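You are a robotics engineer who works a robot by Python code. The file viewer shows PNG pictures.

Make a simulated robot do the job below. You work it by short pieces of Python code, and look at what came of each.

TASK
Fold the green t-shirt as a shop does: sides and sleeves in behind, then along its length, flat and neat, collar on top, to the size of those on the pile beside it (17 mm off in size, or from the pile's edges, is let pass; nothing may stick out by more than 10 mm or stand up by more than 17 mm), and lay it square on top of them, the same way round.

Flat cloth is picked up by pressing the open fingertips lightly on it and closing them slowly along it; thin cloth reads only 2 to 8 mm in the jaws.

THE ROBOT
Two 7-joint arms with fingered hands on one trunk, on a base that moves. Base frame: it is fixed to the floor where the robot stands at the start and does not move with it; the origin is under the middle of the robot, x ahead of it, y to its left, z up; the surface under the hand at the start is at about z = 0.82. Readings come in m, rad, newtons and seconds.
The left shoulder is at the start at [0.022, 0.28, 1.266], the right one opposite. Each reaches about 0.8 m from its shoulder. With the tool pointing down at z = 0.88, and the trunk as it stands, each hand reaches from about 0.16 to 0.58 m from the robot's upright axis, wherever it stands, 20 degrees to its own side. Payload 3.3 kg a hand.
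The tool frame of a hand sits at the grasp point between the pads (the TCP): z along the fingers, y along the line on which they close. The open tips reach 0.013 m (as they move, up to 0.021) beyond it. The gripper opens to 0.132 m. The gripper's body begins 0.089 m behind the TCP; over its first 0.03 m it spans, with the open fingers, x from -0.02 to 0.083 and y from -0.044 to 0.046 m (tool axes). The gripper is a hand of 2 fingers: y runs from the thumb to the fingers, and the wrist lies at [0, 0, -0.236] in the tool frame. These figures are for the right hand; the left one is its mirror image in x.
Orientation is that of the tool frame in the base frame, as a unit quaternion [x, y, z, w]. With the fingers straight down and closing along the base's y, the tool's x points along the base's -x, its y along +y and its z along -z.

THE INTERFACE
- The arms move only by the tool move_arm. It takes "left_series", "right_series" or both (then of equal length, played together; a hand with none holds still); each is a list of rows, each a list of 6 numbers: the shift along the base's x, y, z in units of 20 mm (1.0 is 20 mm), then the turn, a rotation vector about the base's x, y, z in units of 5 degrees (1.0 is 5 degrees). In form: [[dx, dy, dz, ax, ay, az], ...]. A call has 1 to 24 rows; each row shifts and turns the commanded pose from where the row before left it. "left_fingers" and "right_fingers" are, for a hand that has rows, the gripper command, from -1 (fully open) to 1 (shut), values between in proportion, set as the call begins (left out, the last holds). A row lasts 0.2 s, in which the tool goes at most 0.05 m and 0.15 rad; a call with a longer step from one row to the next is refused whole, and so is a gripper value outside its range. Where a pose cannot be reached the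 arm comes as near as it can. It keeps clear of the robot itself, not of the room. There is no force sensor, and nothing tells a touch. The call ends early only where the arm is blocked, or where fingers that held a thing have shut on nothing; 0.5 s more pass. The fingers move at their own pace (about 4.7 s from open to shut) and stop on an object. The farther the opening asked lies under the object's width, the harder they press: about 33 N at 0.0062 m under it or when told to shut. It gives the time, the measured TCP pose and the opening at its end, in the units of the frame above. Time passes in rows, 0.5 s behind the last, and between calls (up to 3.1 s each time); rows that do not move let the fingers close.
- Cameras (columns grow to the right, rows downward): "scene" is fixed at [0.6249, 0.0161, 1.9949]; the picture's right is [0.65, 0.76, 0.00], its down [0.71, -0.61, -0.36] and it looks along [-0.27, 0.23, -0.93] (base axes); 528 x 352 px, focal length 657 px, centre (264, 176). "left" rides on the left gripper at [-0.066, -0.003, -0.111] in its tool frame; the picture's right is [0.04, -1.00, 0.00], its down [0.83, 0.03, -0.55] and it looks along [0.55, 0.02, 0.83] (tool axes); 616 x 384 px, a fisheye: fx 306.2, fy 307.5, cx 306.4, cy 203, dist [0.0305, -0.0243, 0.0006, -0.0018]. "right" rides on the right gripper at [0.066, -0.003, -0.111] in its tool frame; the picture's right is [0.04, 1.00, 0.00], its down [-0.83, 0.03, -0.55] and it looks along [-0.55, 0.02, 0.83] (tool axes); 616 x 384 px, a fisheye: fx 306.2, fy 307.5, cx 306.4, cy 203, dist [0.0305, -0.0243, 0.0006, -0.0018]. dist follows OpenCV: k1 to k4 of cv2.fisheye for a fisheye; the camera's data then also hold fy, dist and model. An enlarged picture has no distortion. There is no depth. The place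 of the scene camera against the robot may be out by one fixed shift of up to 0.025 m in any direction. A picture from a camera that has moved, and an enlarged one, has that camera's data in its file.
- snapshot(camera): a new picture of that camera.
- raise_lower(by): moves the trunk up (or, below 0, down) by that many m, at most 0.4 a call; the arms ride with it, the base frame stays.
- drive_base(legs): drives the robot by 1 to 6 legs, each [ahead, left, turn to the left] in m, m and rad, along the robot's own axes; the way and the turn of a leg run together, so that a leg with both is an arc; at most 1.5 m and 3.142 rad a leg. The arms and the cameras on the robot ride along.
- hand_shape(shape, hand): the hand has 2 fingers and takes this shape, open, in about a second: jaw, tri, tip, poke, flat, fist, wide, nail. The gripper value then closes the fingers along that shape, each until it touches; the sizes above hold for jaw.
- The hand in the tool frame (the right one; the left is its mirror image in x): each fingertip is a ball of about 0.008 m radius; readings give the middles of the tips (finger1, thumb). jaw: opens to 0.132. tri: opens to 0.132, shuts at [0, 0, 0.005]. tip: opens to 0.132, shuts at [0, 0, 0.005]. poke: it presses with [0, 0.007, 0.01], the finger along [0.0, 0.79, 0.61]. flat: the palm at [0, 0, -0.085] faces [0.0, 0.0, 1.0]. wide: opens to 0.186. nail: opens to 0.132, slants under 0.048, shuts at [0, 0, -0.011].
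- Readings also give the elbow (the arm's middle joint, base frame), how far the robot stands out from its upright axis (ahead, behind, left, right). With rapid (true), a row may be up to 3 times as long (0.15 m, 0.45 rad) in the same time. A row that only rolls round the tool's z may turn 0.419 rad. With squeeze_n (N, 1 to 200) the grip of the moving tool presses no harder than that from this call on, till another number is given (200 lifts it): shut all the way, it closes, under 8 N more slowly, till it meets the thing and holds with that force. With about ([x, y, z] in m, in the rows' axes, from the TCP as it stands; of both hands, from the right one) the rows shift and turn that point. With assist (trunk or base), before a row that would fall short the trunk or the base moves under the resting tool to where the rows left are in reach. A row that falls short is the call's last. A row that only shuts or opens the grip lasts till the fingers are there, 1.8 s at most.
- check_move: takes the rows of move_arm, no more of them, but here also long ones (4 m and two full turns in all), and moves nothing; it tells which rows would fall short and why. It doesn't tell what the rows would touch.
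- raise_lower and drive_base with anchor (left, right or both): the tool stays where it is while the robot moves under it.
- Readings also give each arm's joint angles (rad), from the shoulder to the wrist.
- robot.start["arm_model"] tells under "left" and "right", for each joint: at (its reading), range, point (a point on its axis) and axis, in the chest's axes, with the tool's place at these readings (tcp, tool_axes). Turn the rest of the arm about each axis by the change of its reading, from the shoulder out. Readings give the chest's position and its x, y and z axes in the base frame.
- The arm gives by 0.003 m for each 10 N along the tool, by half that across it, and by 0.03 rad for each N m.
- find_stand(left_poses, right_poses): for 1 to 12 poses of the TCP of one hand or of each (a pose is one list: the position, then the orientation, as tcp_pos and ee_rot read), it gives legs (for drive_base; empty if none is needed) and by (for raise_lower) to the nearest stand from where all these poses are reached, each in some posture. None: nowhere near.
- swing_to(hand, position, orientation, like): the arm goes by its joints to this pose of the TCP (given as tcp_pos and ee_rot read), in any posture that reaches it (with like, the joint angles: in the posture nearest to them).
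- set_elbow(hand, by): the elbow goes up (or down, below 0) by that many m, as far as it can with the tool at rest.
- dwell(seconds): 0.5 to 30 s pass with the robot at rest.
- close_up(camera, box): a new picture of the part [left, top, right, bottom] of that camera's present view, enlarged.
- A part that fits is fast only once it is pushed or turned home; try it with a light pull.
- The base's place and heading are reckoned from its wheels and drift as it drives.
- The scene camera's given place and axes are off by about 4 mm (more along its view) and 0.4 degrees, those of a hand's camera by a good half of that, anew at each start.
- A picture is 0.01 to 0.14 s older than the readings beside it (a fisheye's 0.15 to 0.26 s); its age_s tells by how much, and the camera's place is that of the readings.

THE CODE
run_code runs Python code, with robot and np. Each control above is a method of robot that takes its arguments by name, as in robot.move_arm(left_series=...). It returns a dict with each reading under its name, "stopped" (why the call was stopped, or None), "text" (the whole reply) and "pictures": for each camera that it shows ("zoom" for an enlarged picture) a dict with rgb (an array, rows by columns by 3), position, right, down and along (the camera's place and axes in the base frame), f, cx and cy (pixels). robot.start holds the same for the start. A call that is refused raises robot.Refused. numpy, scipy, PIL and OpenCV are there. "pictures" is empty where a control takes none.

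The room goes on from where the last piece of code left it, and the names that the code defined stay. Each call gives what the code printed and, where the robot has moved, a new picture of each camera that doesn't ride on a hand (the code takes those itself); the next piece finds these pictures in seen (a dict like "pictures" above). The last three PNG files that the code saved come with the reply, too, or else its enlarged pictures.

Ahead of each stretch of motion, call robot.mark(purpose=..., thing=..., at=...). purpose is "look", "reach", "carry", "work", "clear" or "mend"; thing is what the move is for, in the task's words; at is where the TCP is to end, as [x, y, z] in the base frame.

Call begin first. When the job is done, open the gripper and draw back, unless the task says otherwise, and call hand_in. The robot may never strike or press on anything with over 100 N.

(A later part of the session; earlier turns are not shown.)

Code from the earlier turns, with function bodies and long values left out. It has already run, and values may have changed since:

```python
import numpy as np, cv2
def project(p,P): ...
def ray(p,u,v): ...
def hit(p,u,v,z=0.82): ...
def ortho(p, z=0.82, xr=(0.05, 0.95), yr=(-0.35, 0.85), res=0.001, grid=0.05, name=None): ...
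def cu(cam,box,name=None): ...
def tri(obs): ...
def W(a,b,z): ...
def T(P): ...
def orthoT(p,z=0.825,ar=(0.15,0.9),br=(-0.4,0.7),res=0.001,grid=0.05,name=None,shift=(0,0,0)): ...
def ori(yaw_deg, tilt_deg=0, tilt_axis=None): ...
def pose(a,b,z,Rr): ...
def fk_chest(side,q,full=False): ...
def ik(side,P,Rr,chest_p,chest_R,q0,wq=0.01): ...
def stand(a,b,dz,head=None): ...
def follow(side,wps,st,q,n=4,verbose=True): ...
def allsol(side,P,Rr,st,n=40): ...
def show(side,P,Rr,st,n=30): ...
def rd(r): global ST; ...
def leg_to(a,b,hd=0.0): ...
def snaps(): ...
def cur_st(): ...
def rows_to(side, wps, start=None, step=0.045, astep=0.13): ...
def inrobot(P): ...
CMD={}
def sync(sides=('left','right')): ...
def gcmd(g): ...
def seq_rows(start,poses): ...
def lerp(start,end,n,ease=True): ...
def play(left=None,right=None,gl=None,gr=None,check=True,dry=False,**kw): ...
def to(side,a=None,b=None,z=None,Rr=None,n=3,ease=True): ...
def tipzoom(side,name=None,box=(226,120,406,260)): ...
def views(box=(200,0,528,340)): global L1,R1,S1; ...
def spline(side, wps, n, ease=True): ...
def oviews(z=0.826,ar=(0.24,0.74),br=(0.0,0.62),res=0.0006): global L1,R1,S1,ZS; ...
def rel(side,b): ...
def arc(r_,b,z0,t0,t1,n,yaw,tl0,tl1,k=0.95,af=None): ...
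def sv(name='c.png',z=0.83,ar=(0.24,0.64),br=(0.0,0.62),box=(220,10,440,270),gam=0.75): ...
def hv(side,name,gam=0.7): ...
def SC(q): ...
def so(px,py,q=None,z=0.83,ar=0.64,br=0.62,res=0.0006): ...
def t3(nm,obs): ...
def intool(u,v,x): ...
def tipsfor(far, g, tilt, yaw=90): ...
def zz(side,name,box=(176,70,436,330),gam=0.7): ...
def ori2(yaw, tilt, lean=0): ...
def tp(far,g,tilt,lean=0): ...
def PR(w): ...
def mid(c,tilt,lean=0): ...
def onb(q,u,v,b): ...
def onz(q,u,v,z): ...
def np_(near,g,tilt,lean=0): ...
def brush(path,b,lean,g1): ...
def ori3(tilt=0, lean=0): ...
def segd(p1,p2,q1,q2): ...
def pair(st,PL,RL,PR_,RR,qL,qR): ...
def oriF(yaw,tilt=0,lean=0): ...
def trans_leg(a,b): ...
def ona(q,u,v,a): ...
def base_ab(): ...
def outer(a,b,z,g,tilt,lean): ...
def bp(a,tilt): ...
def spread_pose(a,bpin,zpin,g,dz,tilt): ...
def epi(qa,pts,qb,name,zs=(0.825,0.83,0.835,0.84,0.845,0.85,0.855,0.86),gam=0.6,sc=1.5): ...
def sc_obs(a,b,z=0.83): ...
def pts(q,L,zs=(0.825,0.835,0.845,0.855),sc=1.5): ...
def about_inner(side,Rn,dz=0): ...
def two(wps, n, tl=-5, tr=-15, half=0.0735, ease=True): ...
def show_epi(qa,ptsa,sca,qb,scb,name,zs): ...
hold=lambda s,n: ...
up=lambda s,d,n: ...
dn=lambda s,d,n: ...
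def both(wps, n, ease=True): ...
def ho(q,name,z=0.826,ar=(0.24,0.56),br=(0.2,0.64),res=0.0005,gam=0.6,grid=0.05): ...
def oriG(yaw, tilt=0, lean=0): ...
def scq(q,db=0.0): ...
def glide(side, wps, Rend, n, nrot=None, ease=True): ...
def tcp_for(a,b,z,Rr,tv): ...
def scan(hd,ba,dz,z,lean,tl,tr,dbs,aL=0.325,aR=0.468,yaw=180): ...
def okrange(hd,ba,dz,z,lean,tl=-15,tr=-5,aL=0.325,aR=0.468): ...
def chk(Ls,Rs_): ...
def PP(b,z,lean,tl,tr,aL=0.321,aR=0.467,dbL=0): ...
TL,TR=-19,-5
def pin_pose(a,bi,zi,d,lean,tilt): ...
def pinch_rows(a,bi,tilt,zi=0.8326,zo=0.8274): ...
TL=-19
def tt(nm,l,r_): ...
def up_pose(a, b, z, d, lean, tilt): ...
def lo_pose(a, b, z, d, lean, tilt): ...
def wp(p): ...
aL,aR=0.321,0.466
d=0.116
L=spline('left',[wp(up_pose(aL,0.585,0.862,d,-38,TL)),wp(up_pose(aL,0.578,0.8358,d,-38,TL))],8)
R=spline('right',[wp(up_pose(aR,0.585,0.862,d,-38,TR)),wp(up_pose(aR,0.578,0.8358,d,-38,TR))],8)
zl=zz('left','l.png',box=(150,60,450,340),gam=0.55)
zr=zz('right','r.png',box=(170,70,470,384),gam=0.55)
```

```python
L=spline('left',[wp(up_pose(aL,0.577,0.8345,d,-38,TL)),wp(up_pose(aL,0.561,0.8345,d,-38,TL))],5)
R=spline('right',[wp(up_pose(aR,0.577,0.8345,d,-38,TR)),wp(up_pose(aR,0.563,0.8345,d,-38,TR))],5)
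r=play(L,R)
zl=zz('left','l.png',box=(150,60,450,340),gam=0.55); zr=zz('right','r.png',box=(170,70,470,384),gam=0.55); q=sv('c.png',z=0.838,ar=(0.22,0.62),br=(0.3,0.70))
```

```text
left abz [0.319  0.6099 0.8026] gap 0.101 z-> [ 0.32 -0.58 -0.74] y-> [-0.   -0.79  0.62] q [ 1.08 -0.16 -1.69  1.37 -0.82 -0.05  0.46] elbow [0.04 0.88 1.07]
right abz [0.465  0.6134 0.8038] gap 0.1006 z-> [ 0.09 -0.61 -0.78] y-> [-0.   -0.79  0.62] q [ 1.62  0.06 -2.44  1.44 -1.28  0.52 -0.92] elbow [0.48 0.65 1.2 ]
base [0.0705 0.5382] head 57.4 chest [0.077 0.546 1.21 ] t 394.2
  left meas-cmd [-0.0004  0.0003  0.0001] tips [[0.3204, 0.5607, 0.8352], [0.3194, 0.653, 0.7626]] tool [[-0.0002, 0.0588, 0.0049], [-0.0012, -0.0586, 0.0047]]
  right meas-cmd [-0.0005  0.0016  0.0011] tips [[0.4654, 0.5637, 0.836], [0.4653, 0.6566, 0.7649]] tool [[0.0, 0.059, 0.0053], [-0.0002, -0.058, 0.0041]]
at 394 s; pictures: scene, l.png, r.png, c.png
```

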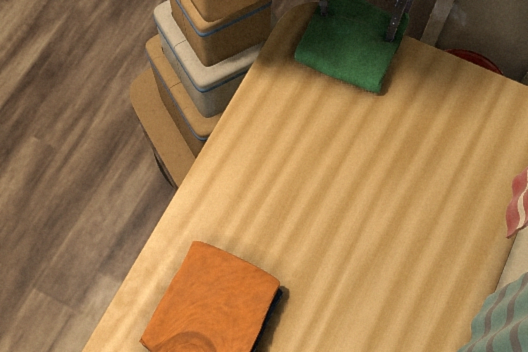

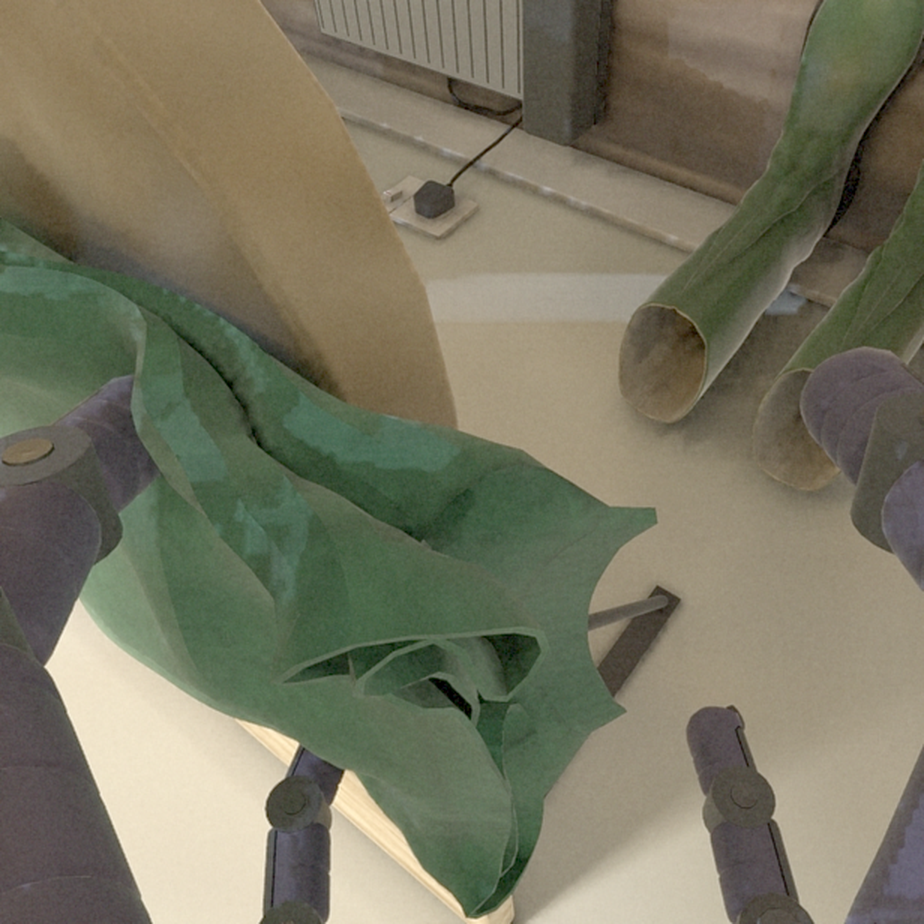

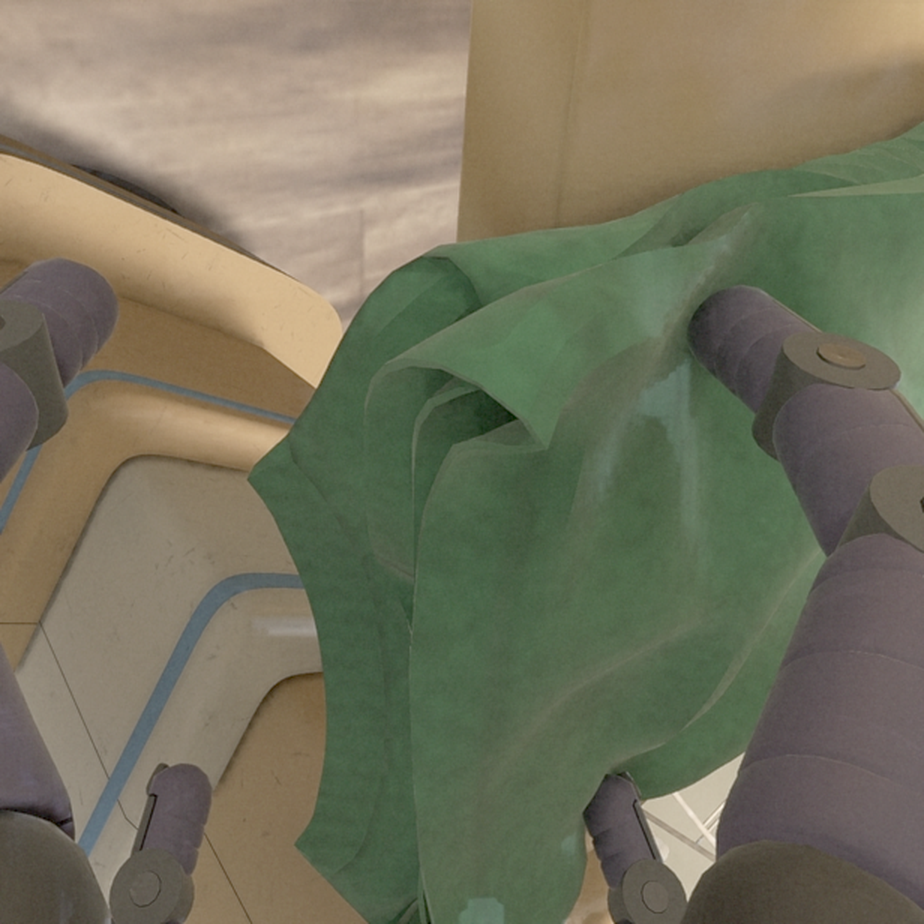

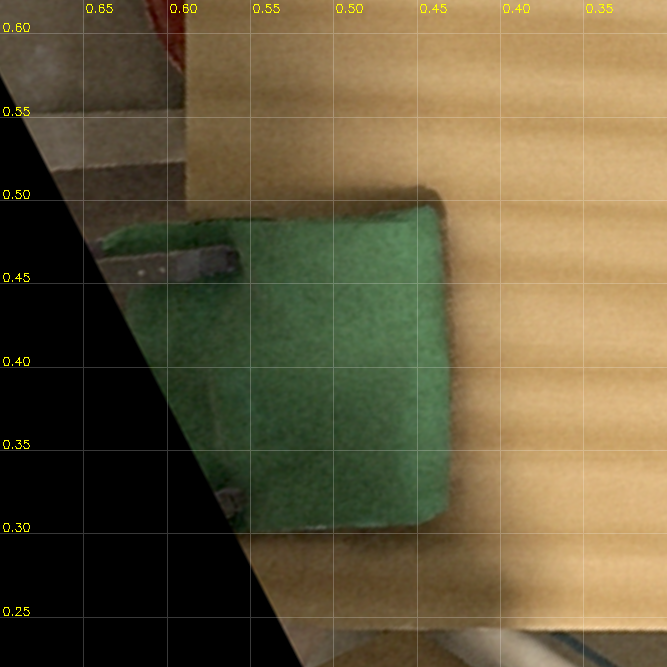

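```python
tt('far tip',(625,711),(248,476)); tt('near tip',(656,515),(296,845)); 
epi(zr,[(435,257),(375,375),(545,450),(385,280),(480,305)],zl,'a.png',zs=(0.79,0.80,0.81,0.82,0.83,0.84,0.85))
epi(zl,[(518,449),(545,635),(285,682),(440,525),(600,505)],zr,'b.png',zs=(0.79,0.80,0.81,0.82,0.83,0.84,0.85))
print('end top',onz(zr,568/1.5,120/1.5,0.82).round(4),'bottom',onb(zr,464/1.5,120/1.5,0.602))
```

```text
far tip [0.4341 0.6381 0.7844] [0. 0.]
near tip [0.3262 0.6384 0.7956] [0.0001 0.0001]
0 [(0.79, [0.473, 0.598]), (0.81, [0.482, 0.616]), (0.83, [0.491, 0.633]), (0.85, [0.5, 0.65])]
1 [(0.79, [0.451, 0.612]), (0.81, [0.464, 0.627]), (0.83, [0.478, 0.641]), (0.85, [0.491, 0.656])]
2 [(0.79, [0.411, 0.556]), (0.81, [0.432, 0.581]), (0.83, [0.453, 0.607]), (0.85, [0.475, 0.632])]
3 [(0.79, [0.471, 0.61]), (0.81, [0.48, 0.625]), (0.83, [0.49, 0.64]), (0.85, [0.5, 0.655])]
4 [(0.79, [0.46, 0.585]), (0.81, [0.471, 0.605]), (0.83, [0.483, 0.625]), (0.85, [0.495, 0.645])]
0 [(0.79, [0.338, 0.607]), (0.81, [0.307, 0.622]), (0.83, [0.276, 0.637]), (0.85, [0.246, 0.651])]
1 [(0.79, [0.407, 0.615]), (0.81, [0.358, 0.628]), (0.83, [0.31, 0.64]), (0.85, [0.261, 0.653])]
2 [(0.79, [0.724, 0.412]), (0.81, [0.593, 0.478]), (0.83, [0.462, 0.543]), (0.85, [0.331, 0.608])]
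3 [(0.79, [0.385, 0.583]), (0.81, [0.342, 0.604]), (0.83, [0.299, 0.625]), (0.85, [0.256, 0.646])]
4 [(0.79, [0.341, 0.625]), (0.81, [0.309, 0.635]), (0.83, [0.278, 0.645]), (0.85, [0.246, 0.655])]
end top [0.5029 0.6002 0.82  ] bottom [0.4999 0.602  0.7997]
at 394 s; pictures: a.png, b.png
```

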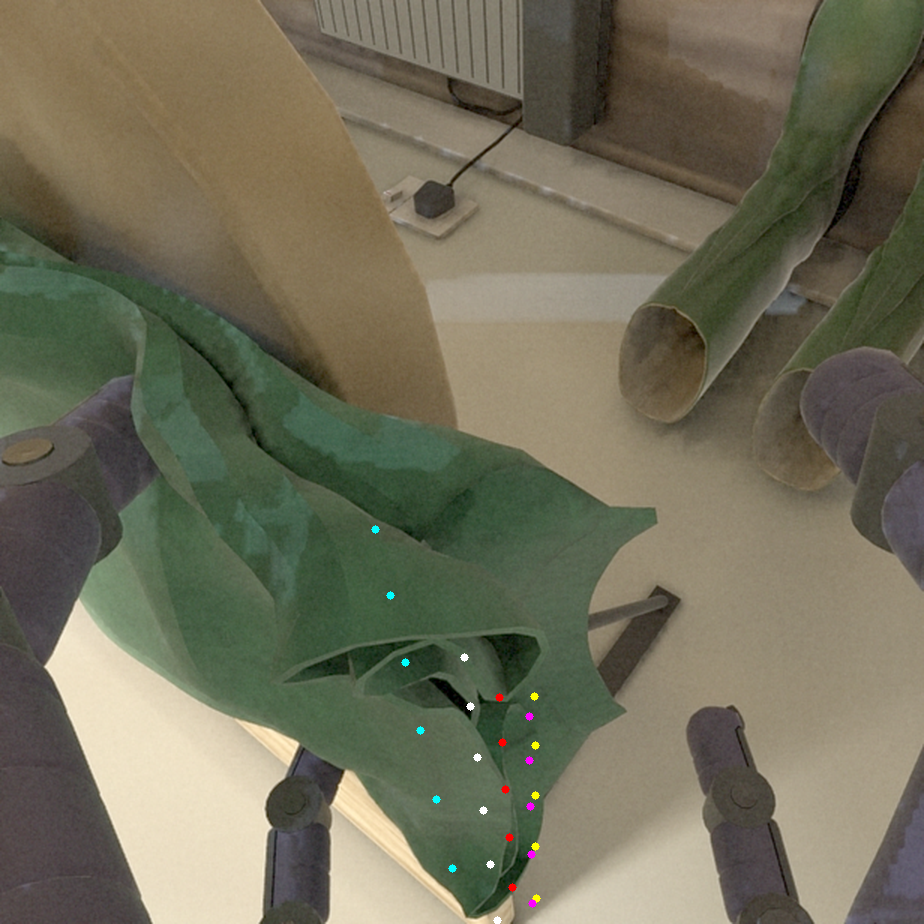

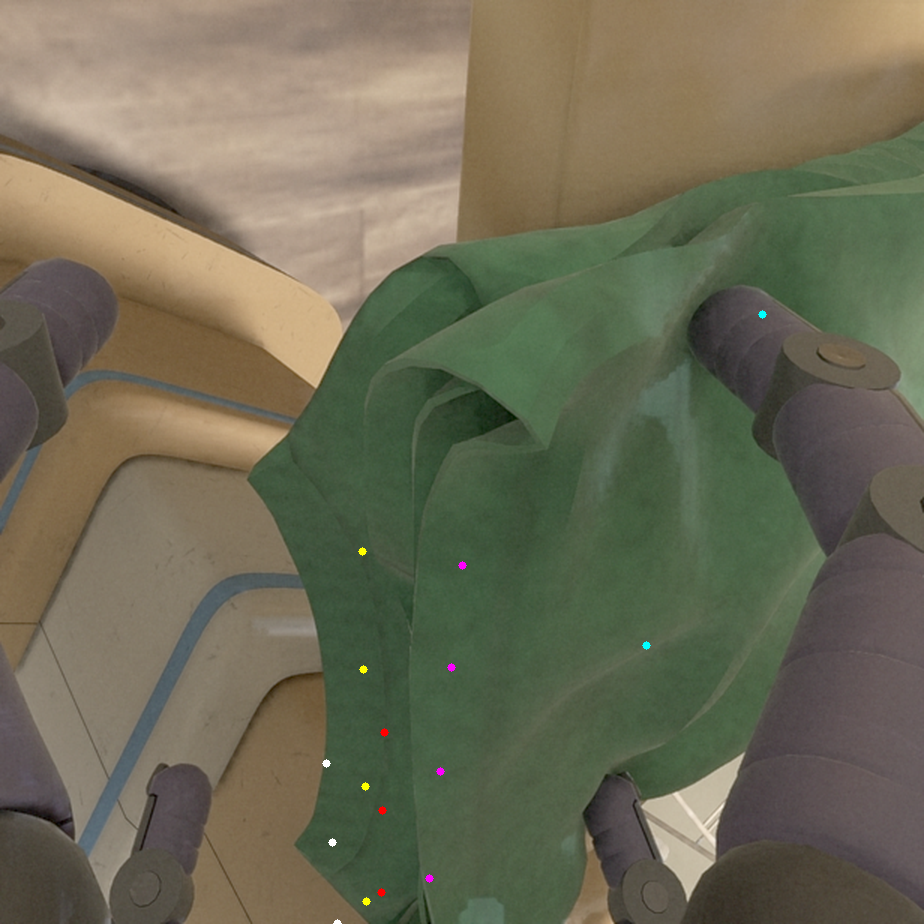

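```python
r=play(None,spline('right',[wp(up_pose(aR,0.5685,0.8345,d,-38,TR))],2))
aL,aR=0.317,0.470
robot.mark(purpose='reach',thing='shoulder corners of the folded green t-shirt, all layers',at=lo_pose(aR,0.612,0.770,d,-48,TR)[0].tolist())
L=spline('left',[wp(up_pose(0.320,0.561,0.850,d,-43,TL)),wp(lo_pose(aL,0.632,0.768,d,-48,TL)),wp(lo_pose(aL,0.612,0.772,d,-48,TL))],8)
R=spline('right',[wp(up_pose(0.467,0.568,0.850,d,-43,TR)),wp(lo_pose(aR,0.634,0.770,d,-48,TR)),wp(lo_pose(aR,0.612,0.772,d,-48,TR))],8)
r=play(L,R)
zl=zz('left','l.png',box=(150,60,470,360),gam=0.55); zr=zz('right','r.png',box=(150,60,470,384),gam=0.55)
```

```text
left abz [0.319  0.6097 0.8026] gap 0.1003 z-> [ 0.32 -0.58 -0.74] y-> [-0.   -0.79  0.62] q [ 1.08 -0.16 -1.69  1.37 -0.82 -0.05  0.46] elbow [0.04 0.88 1.07]
right abz [0.4651 0.6186 0.8036] gap 0.101 z-> [ 0.09 -0.61 -0.78] y-> [-0.   -0.79  0.62] q [ 1.61  0.04 -2.44  1.41 -1.28  0.54 -0.94] elbow [0.47 0.66 1.2 ]
base [0.0705 0.5382] head 57.4 chest [0.077 0.546 1.21 ] t 395.3
  right meas-cmd [-0.0005  0.0013  0.0009] tips [[0.4655, 0.5688, 0.8358], [0.4654, 0.6618, 0.7647]] tool [[0.0, 0.059, 0.0053], [-0.0002, -0.058, 0.0041]]
left abz [0.3153 0.5759 0.8179] gap 0.0991 z-> [ 0.33 -0.7  -0.63] y-> [ 0.   -0.67  0.74] q [ 1.   -0.14 -1.65  1.37 -0.78  0.04  0.45] elbow [0.03 0.87 1.05]
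right abz [0.4692 0.578  0.8185] gap 0.0982 z-> [ 0.09 -0.74 -0.67] y-> [-0.   -0.67  0.74] q [ 1.58  0.01 -2.51  1.39 -1.37  0.64 -1.02] elbow [0.47 0.66 1.18]
base [0.0705 0.5382] head 57.4 chest [0.077 0.545 1.21 ] t 397.3
  left meas-cmd [-0.0002 -0.0004 -0.    ] tips [[0.3166, 0.5329, 0.8583], [0.3157, 0.6114, 0.771]] tool [[-0.0005, 0.0588, 0.0052], [-0.0012, -0.0586, 0.0047]]
  right meas-cmd [-0.0004  0.0015  0.0004] tips [[0.4696, 0.5352, 0.8575], [0.4699, 0.6134, 0.7721]] tool [[0.0002, 0.0576, 0.0056], [0.0, -0.0582, 0.0049]]
at 397 s; pictures: scene, l.png, r.png
```

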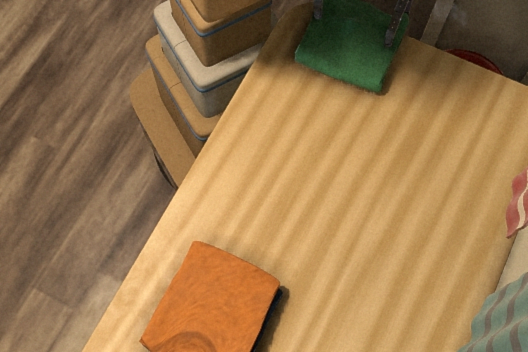

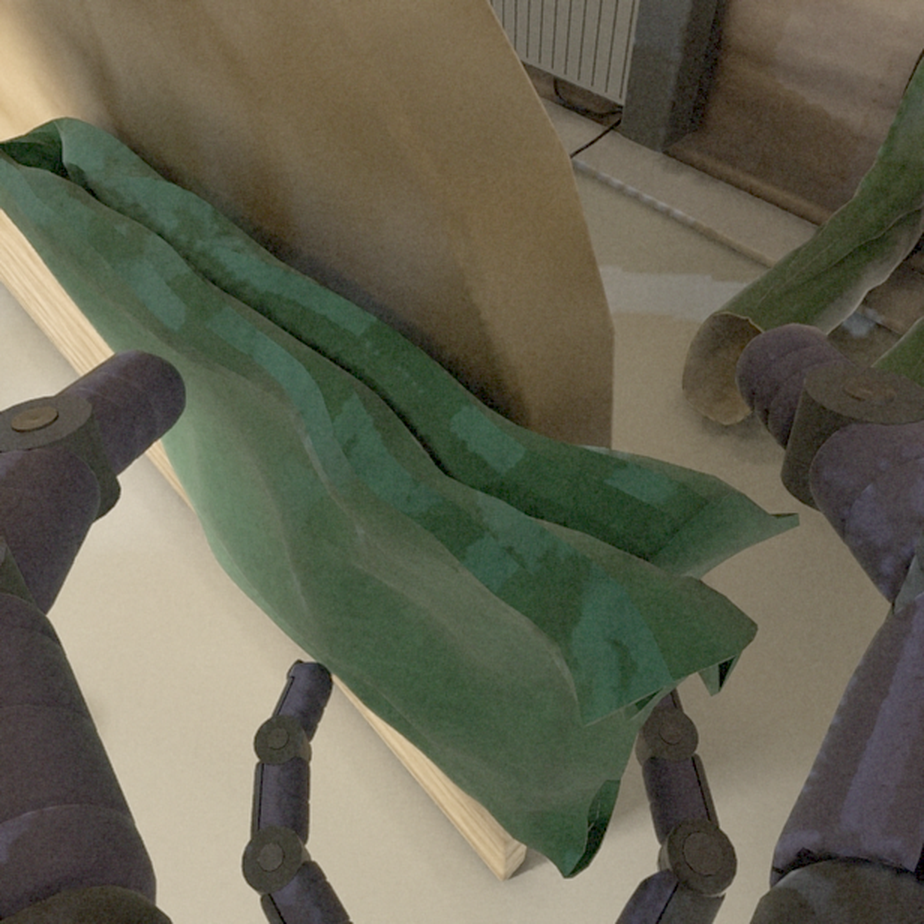

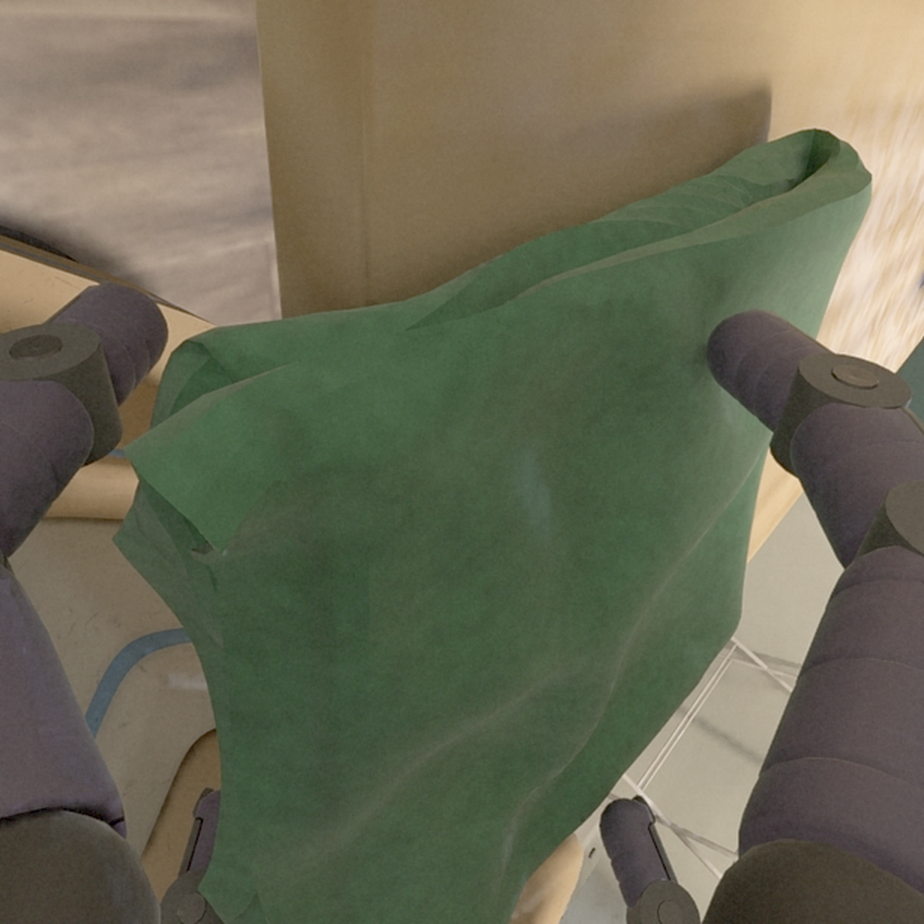

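```python
n=13; L=[];R=[]
for k in range(1,n+1):
    dk=max(0.048,0.116-0.0056*k); s=min(1,k/11); s=0.5*s+0.5*(3*s*s-2*s**3)
    z=0.772+(0.829-0.772)*s; ln=-48+3*k/n
    L.append(lo_pose(aL,0.6118,z,dk,ln,TL)); R.append(lo_pose(aR,0.6100,z,dk,ln,TR))
r=play(L,R,gl=0.031,gr=0.031,squeeze_n=8)
zl=zz('left','l.png',box=(200,80,440,340),gam=0.55); zr=zz('right','r.png',box=(190,80,430,384),gam=0.55)
```

```text
STOPPED stopped in row 10 (right hand): the held thing left the tool; the commanded pose is now the measured one
left abz [0.315  0.5923 0.8479] gap 0.024 z-> [ 0.33 -0.68 -0.66] y-> [ 0.   -0.7   0.72] q [ 1.07 -0.11 -1.59  1.47 -0.85  0.    0.53] elbow [0.03 0.89 1.07]
right abz [0.4699 0.5915 0.8484] gap 0.0317 z-> [ 0.09 -0.72 -0.69] y-> [-0.   -0.69  0.72] q [ 1.7   0.01 -2.51  1.48 -1.34  0.69 -0.98] elbow [0.47 0.66 1.22]
base [0.0705 0.5382] head 57.4 chest [0.077 0.546 1.211] t 399.4
  left meas-cmd [0. 0. 0.] tips [[0.317, 0.5827, 0.8532], [0.316, 0.6047, 0.8318]] tool [[0.0008, 0.0105, 0.0036], [0.0003, -0.0202, 0.0025]]
  right meas-cmd [0. 0. 0.] tips [[0.47, 0.5741, 0.8608], [0.4704, 0.606, 0.8268]] tool [[-0.0002, 0.021, 0.004], [0.0, -0.0256, 0.0046]]
at 400 s; pictures: scene, l.png, r.png
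```

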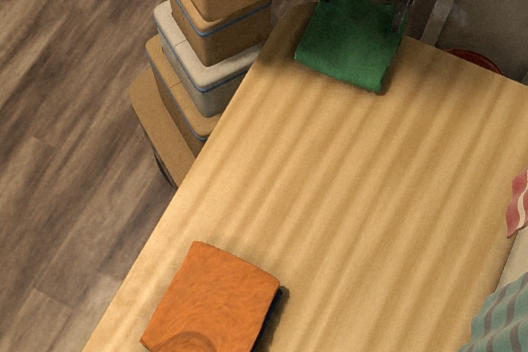

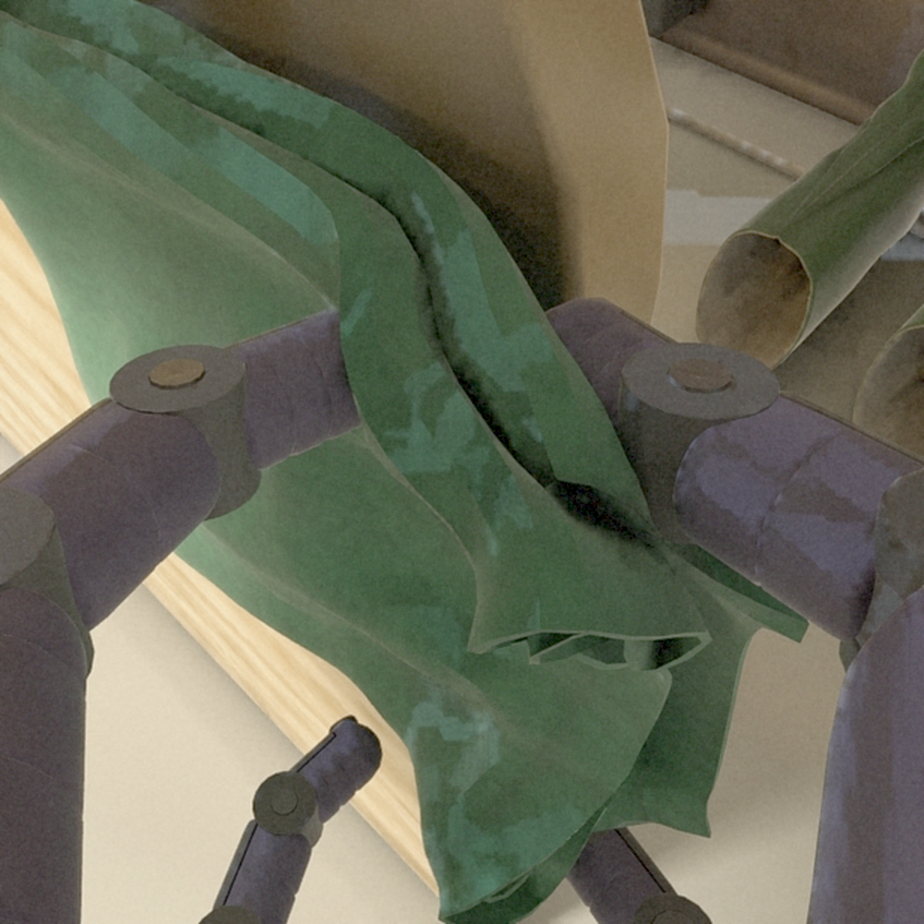

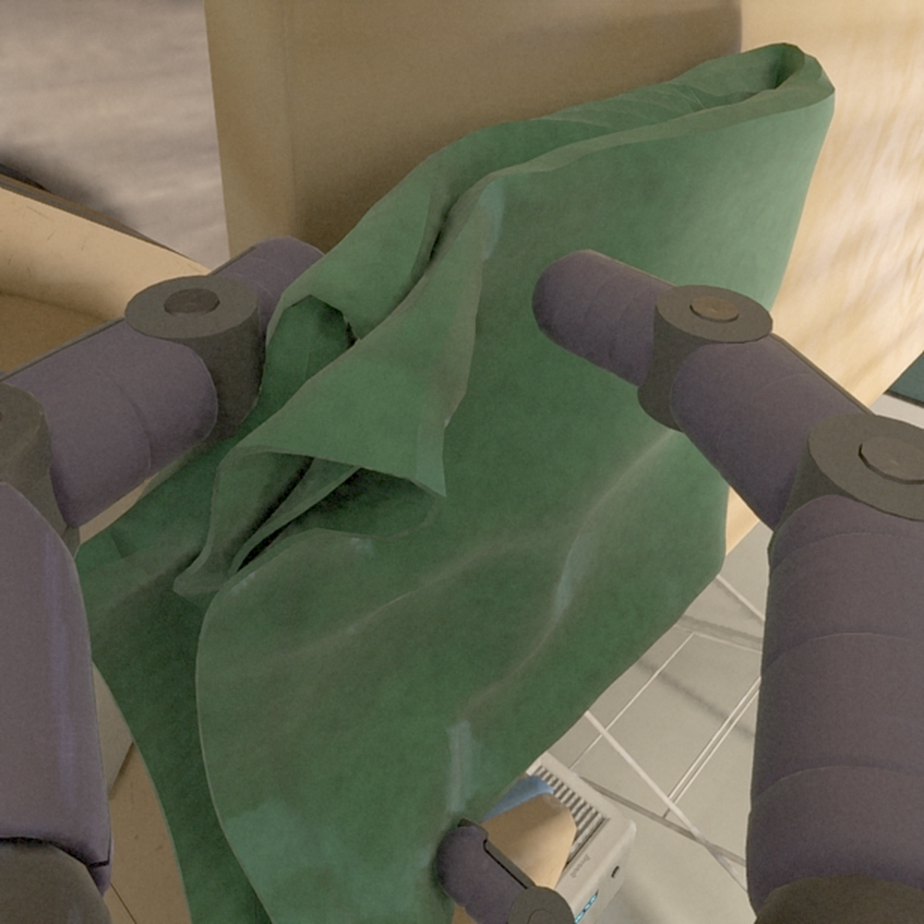

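```python
zl=zz('left','l.png',box=(230,120,470,384),gam=0.55); zr=zz('right','r.png',box=(150,120,410,384),gam=0.55); q=sv('c.png',z=0.838,ar=(0.22,0.62),br=(0.3,0.70))
```

```text
at 400 s; pictures: l.png, r.png, c.png
```

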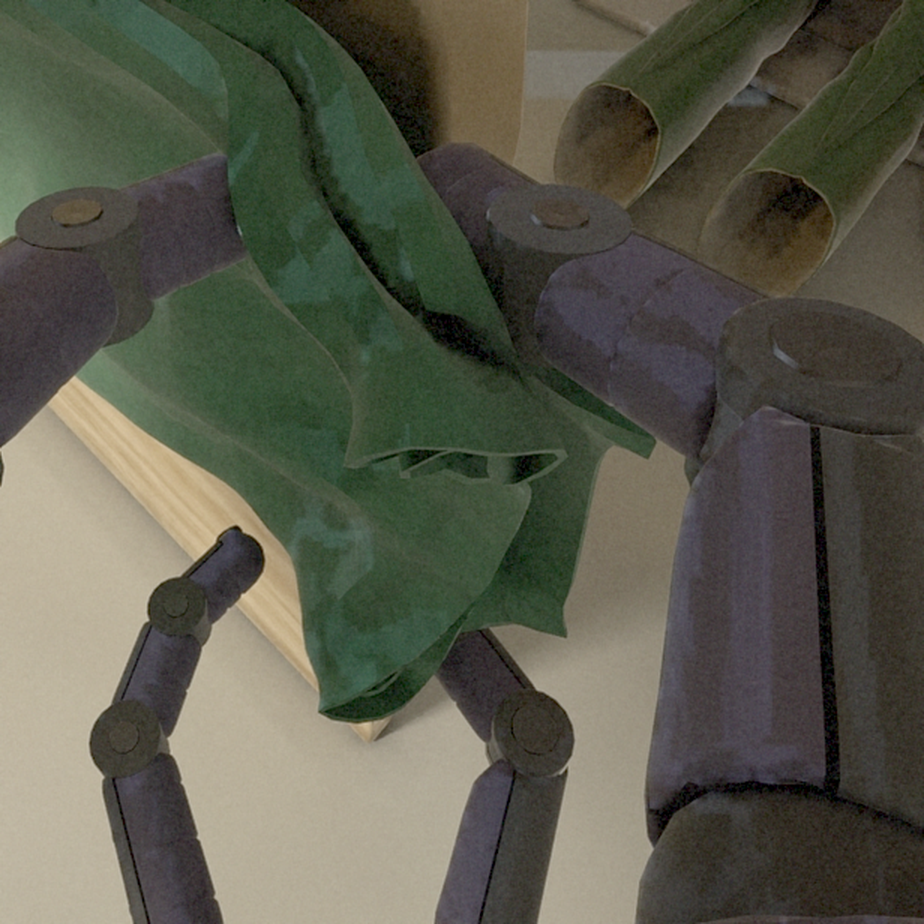

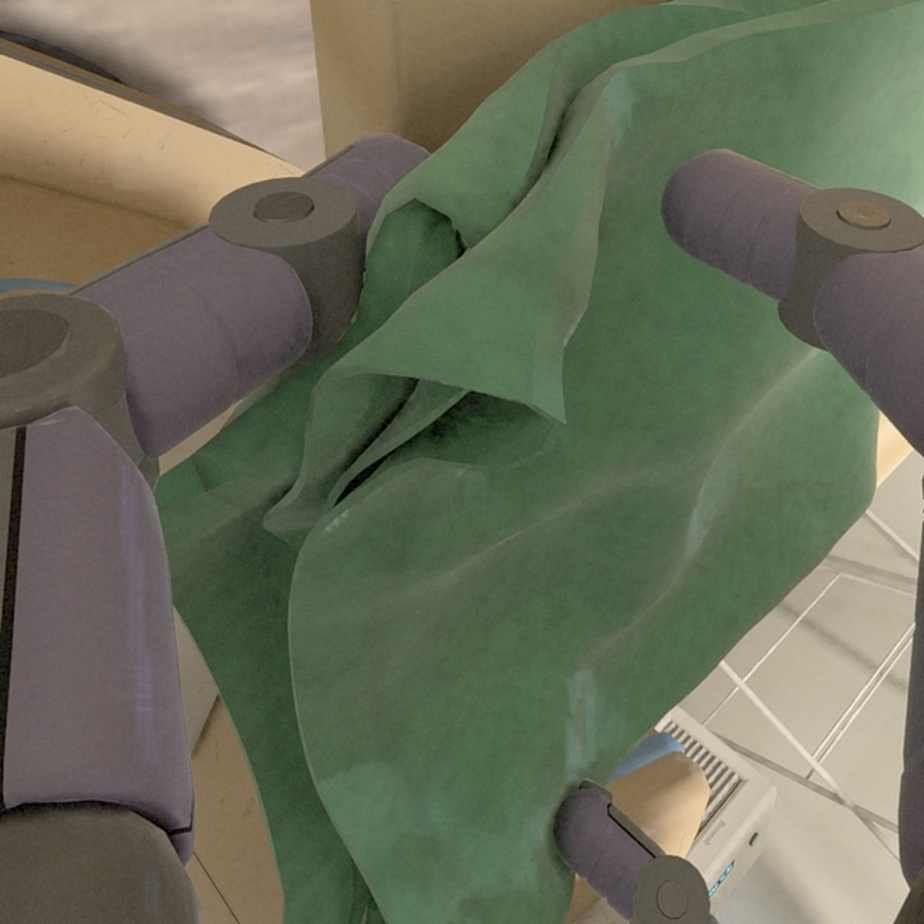

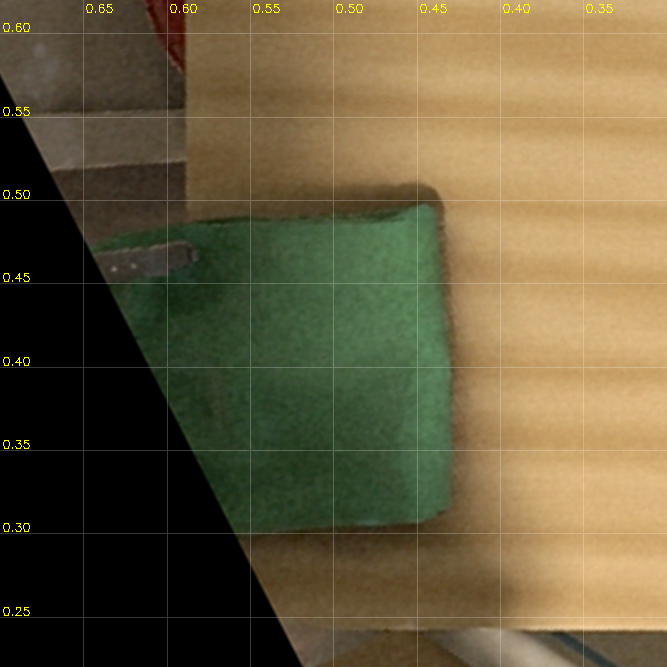

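```python
tt('far hem kink',(320,712),(564,421))
for nm,q_,u,v,As in (('near tip',zl,652,448,(0.32,0.326,0.332)),('near hem flap',zl,563,452,(0.305,0.315,0.325)),('near hem top',zl,346,465,(0.305,0.312)),('near hem front',zl,529,487,(0.34,0.35)),('near shoulder',zl,515,360,(0.296,0.302)),
   ('far tip',zl,566,636,(0.428,0.434,0.44)),('far hem under',zl,372,722,(0.47,0.48)),('far hem under',zr,330,372,(0.47,0.478)),('far shoulder',zr,412,200,(0.48,0.485,0.49)),('far flap corner',zr,264,524,(0.42,0.44)),('far flap edge',zr,462,245,(0.475,0.48,0.485))):
    print(nm,[ona(q_,u/1.5,v/1.5,a_).round(3).tolist() for a_ in As])
print(T(zl['position']).round(3),T(zr['position']).round(3))
epi(zr,[(290,600),(330,372),(264,524),(412,200),(330,830)],zl,'a.png',zs=(0.82,0.83,0.84,0.85,0.86,0.87))
```

```text
far hem kink [0.4633 0.6204 0.8735] [0.0004 0.0004]
near tip [[0.32, 0.649, 0.84], [0.326, 0.649, 0.836], [0.332, 0.648, 0.832]]
near hem flap [[0.305, 0.643, 0.856], [0.315, 0.642, 0.851], [0.325, 0.641, 0.845]]
near hem top [[0.305, 0.627, 0.874], [0.312, 0.625, 0.871]]
near hem front [[0.34, 0.638, 0.845], [0.35, 0.637, 0.84]]
near shoulder [[0.296, 0.635, 0.856], [0.302, 0.633, 0.852]]
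far tip [[0.428, 0.654, 0.827], [0.434, 0.654, 0.825], [0.44, 0.654, 0.823]]
far hem under [[0.47, 0.631, 0.865], [0.48, 0.63, 0.863]]
far hem under [[0.47, 0.638, 0.857], [0.478, 0.644, 0.867]]
far shoulder [[0.48, 0.618, 0.846], [0.485, 0.625, 0.855], [0.49, 0.632, 0.864]]
far flap corner [[0.42, 0.633, 0.822], [0.44, 0.641, 0.842]]
far flap edge [[0.475, 0.616, 0.852], [0.48, 0.622, 0.859], [0.485, 0.628, 0.867]]
[0.215 0.654 0.905] [0.525 0.678 0.927]
0 [(0.82, [0.399, 0.63]), (0.84, [0.422, 0.639]), (0.86, [0.446, 0.648])]
1 [(0.82, [0.441, 0.617]), (0.84, [0.457, 0.629]), (0.86, [0.472, 0.64])]
2 [(0.82, [0.418, 0.632]), (0.84, [0.438, 0.641]), (0.86, [0.458, 0.649])]
3 [(0.82, [0.466, 0.599]), (0.84, [0.477, 0.614]), (0.86, [0.488, 0.629])]
4 [(0.82, [0.329, 0.629]), (0.84, [0.365, 0.638]), (0.86, [0.402, 0.647])]
at 400 s; pictures: a.png
```

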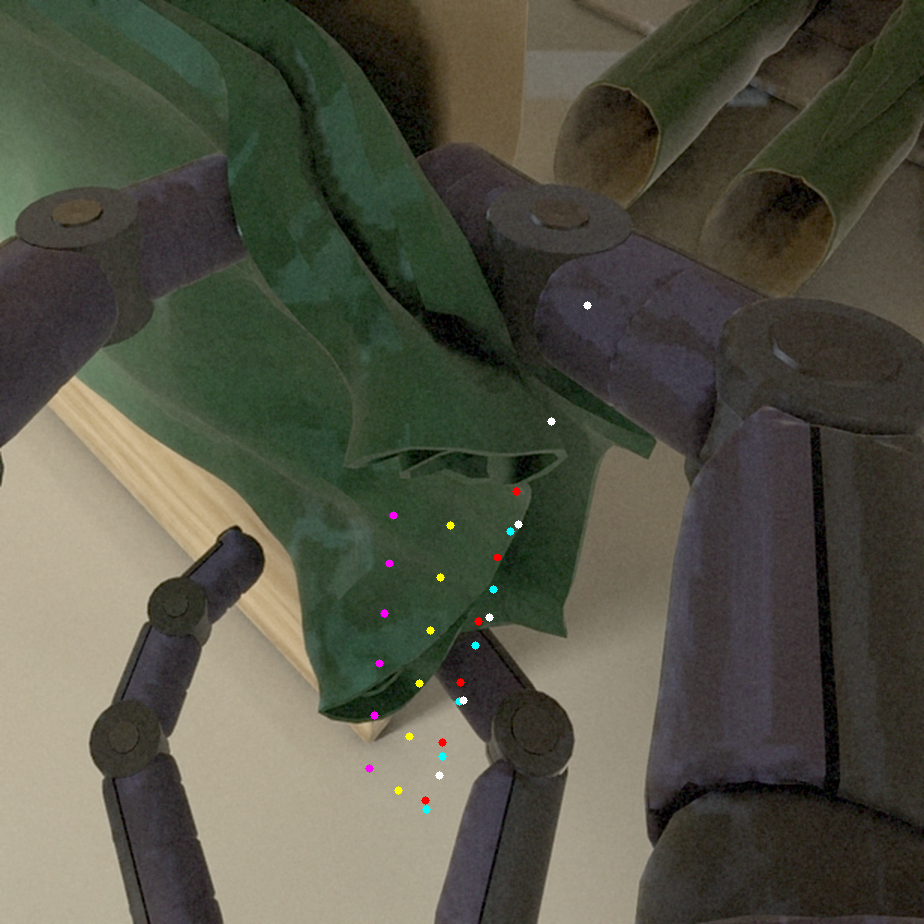

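```python
robot.mark(purpose='work',thing='ease the hem of the green t-shirt back behind the collar',at=W(0.47,0.583,0.823).tolist())
def two_tip(a,bl,zu,dk,ln,tilt):  # lower tip at b=bl, upper tip at height zu
    c,s=np.cos(np.radians(-ln)),np.sin(np.radians(-ln)); return up_pose(a,bl-dk*c,zu,dk,ln,tilt)
r=play(lerp(CMD['left'],two_tip(aL,0.610,0.8505,0.038,-46,TL),2),lerp(CMD['right'],two_tip(aR,0.609,0.850,0.047,-46,TR),2))
if r and not r['stopped']:
    dl=r['left_fingertips'][0][1]-r['left_fingertips'][1][1]; dr=r['right_fingertips'][0][1]-r['right_fingertips'][1][1]; print(dl,dr)
    L=[];R=[]
    for k in range(1,8):
        s=min(1,k/6); zu=0.850-0.006*min(1,k/4); ln=-46+3*s
        L.append(two_tip(aL,0.6115,zu,min(dl+0.0056*k,dl+0.034),ln,TL)); R.append(two_tip(aR,0.610,zu,min(dr+0.0056*k,dr+0.034),ln,TR))
    r=play(L,R,gl=dl+0.034-0.016,gr=dr+0.034-0.016)
zl=zz('left','l.png',box=(170,80,470,384),gam=0.55); zr=zz('right','r.png',box=(150,70,450,384),gam=0.55); q=sv('c.png',z=0.838,ar=(0.22,0.62),br=(0.3,0.70))
```

```text
left abz [0.3152 0.6007 0.8404] gap 0.0209 z-> [ 0.33 -0.68 -0.66] y-> [ 0.   -0.7   0.72] q [ 1.07 -0.1  -1.6   1.44 -0.85  0.03  0.5 ] elbow [0.03 0.89 1.07]
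right abz [0.4694 0.5963 0.837 ] gap 0.0307 z-> [ 0.09 -0.72 -0.69] y-> [-0.   -0.69  0.72] q [ 1.66 -0.02 -2.53  1.41 -1.34  0.7  -1.01] elbow [0.46 0.67 1.21]
base [0.0705 0.5382] head 57.4 chest [0.077 0.546 1.211] t 400.6
  left meas-cmd [-0.0002  0.0005  0.0003] tips [[0.3161, 0.5882, 0.8465], [0.317, 0.6129, 0.8217]] tool [[-0.0008, 0.0131, 0.0047], [0.0004, -0.0219, 0.0046]]
  right meas-cmd [-0.0002  0.      0.0004] tips [[0.4694, 0.5765, 0.8496], [0.4708, 0.6092, 0.8154]] tool [[-0.0004, 0.0228, 0.0055], [0.0009, -0.0245, 0.0058]]
0.035 0.0473
left abz [0.315  0.5894 0.8239] gap 0.0528 z-> [ 0.33 -0.65 -0.69] y-> [-0.   -0.73  0.68] q [ 1.05 -0.14 -1.64  1.43 -0.83 -0.03  0.49] elbow [0.04 0.88 1.06]
right abz [0.4695 0.5836 0.82  ] gap 0.065 z-> [ 0.09 -0.68 -0.73] y-> [ 0.   -0.73  0.68] q [ 1.65  0.07 -2.48  1.52 -1.28  0.57 -0.92] elbow [0.48 0.65 1.2 ]
base [0.0705 0.5382] head 57.4 chest [0.077 0.546 1.211] t 402.6
  left meas-cmd [-0.0004 -0.0001 -0.    ] tips [[0.3161, 0.5617, 0.8439], [0.316, 0.6123, 0.7967]] tool [[-0.0002, 0.0339, 0.0045], [-0.0006, -0.0354, 0.0042]]
  right meas-cmd [-0.0001 -0.0001  0.0001] tips [[0.4697, 0.5513, 0.8433], [0.4694, 0.6109, 0.7881]] tool [[-0.0003, 0.0395, 0.0049], [-0.0003, -0.0417, 0.0048]]
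at 403 s; pictures: scene, l.png, r.png, c.png
```

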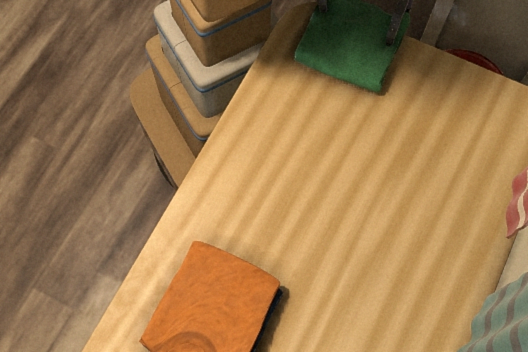

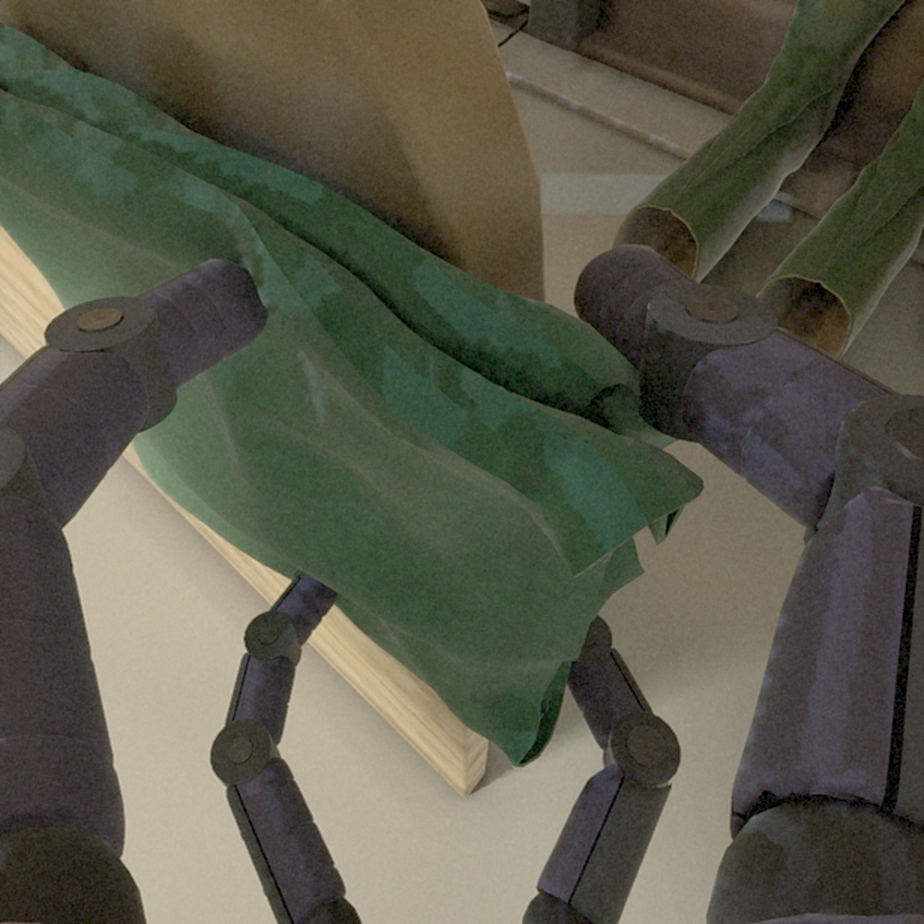

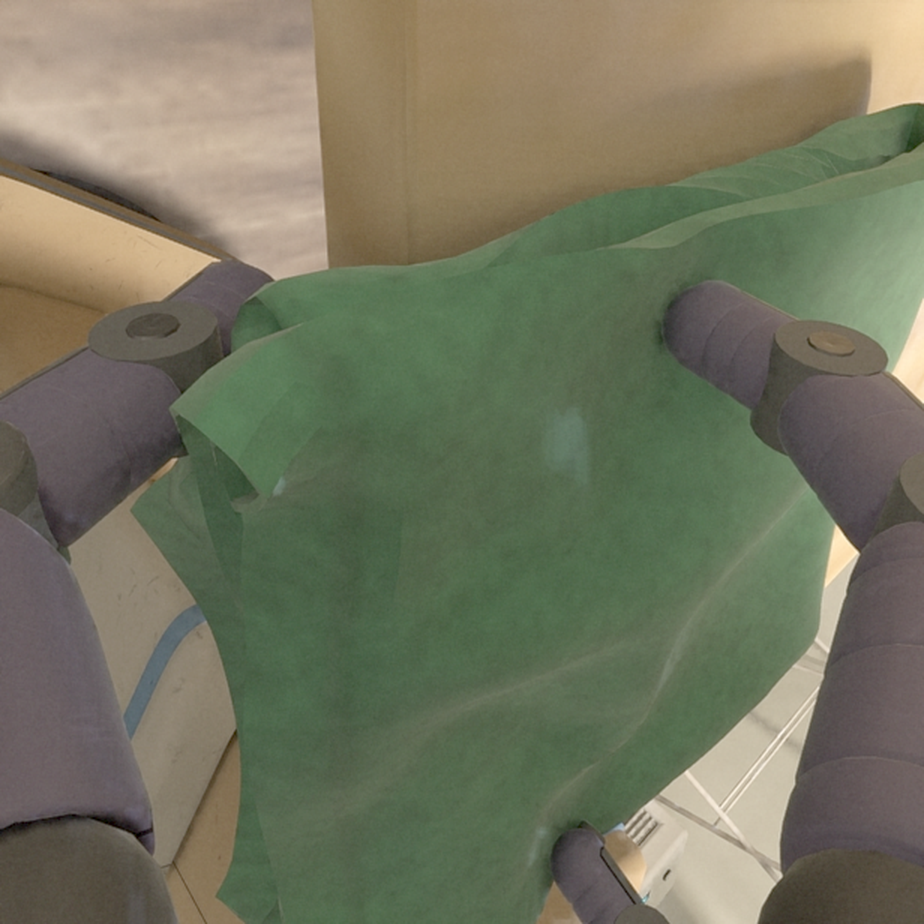

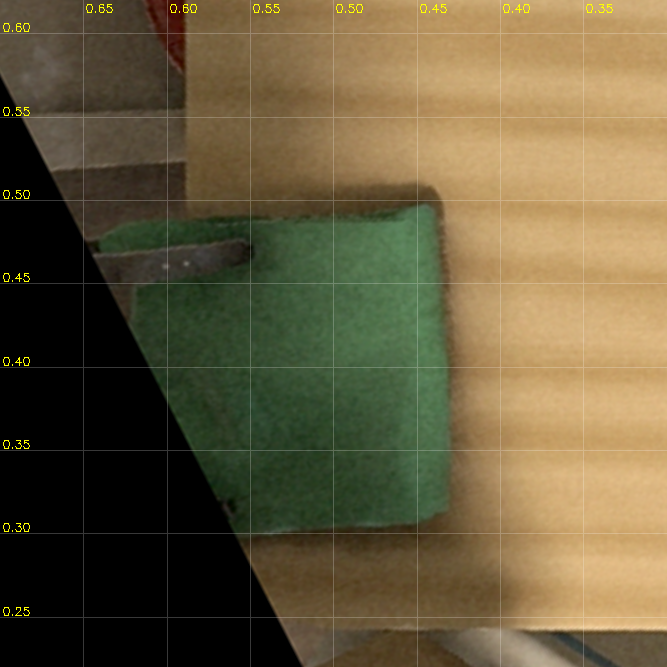

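```python
robot.mark(purpose='reach',thing='shoulder corners of the folded green t-shirt, all layers',at=lo_pose(aR,0.610,0.830,0.021,-47,TR)[0].tolist())
dl=0.0693; dr=0.0812
# first raise the lower tips (no closing), then close with the lower tips kept in place
r=play(lerp(CMD['left'],lo_pose(aL,0.6125,0.826,dl,-47,TL),4),lerp(CMD['right'],lo_pose(aR,0.612,0.826,dr,-47,TR),4))
L=[];R=[]
for k in range(1,14):
    z=0.826+0.004*min(1,k/5)
    L.append(lo_pose(aL,0.6115,z,max(0.021,dl-0.0058*k),-47,TL)); R.append(lo_pose(aR,0.610,z,max(0.021,dr-0.0058*k),-47,TR))
if r and not r['stopped']: r=play(L,R,gl=0,gr=0,squeeze_n=15)
zl=zz('left','l.png',box=(200,80,440,340),gam=0.55); zr=zz('right','r.png',box=(170,80,430,384),gam=0.55)
```

```text
left abz [0.3151 0.5922 0.8542] gap 0.0528 z-> [ 0.33 -0.69 -0.65] y-> [-0.   -0.68  0.73] q [ 1.07 -0.11 -1.57  1.47 -0.86  0.02  0.53] elbow [0.03 0.89 1.07]
right abz [0.4693 0.5879 0.8586] gap 0.065 z-> [ 0.09 -0.72 -0.69] y-> [ 0.   -0.69  0.73] q [ 1.72  0.03 -2.49  1.51 -1.36  0.7  -0.99] elbow [0.47 0.66 1.23]
base [0.0705 0.5382] head 57.4 chest [0.077 0.546 1.211] t 403.6
  left meas-cmd [-0.0004  0.0002 -0.    ] tips [[0.3163, 0.5659, 0.876], [0.316, 0.6134, 0.8255]] tool [[-0.0002, 0.0339, 0.0045], [-0.0006, -0.0354, 0.0042]]
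  right meas-cmd [-0.0003  0.0003 -0.0002] tips [[0.4696, 0.5572, 0.8839], [0.4692, 0.6131, 0.825]] tool [[-0.0003, 0.0395, 0.0049], [-0.0003, -0.0417, 0.0048]]
left abz [0.3149 0.607  0.8407] gap 0.0 z-> [ 0.33 -0.69 -0.65] y-> [-0.   -0.68  0.73] q [ 1.07 -0.09 -1.59  1.42 -0.85  0.07  0.48] elbow [0.03 0.89 1.07]
right abz [0.4687 0.6061 0.8408] gap 0.0 z-> [ 0.09 -0.73 -0.68] y-> [ 0.   -0.69  0.73] q [ 1.65 -0.06 -2.55  1.34 -1.36  0.75 -1.07] elbow [0.45 0.67 1.2 ]
base [0.0705 0.5382] head 57.4 chest [0.077 0.546 1.211] t 406.7
  left meas-cmd [-0.0006 -0.0004  0.0001] tips [[0.3173, 0.5967, 0.8416], [0.3169, 0.6112, 0.8286]] tool [[0.0001, 0.0077, 0.0073], [0.0002, -0.0117, 0.0056]]
  right meas-cmd [-0.0009 -0.0001  0.0001] tips [[0.4693, 0.5939, 0.8457], [0.4696, 0.6074, 0.8306]] tool [[0.0, 0.0119, 0.0055], [0.0004, -0.0083, 0.0061]]
at 407 s; pictures: scene, l.png, r.png
```

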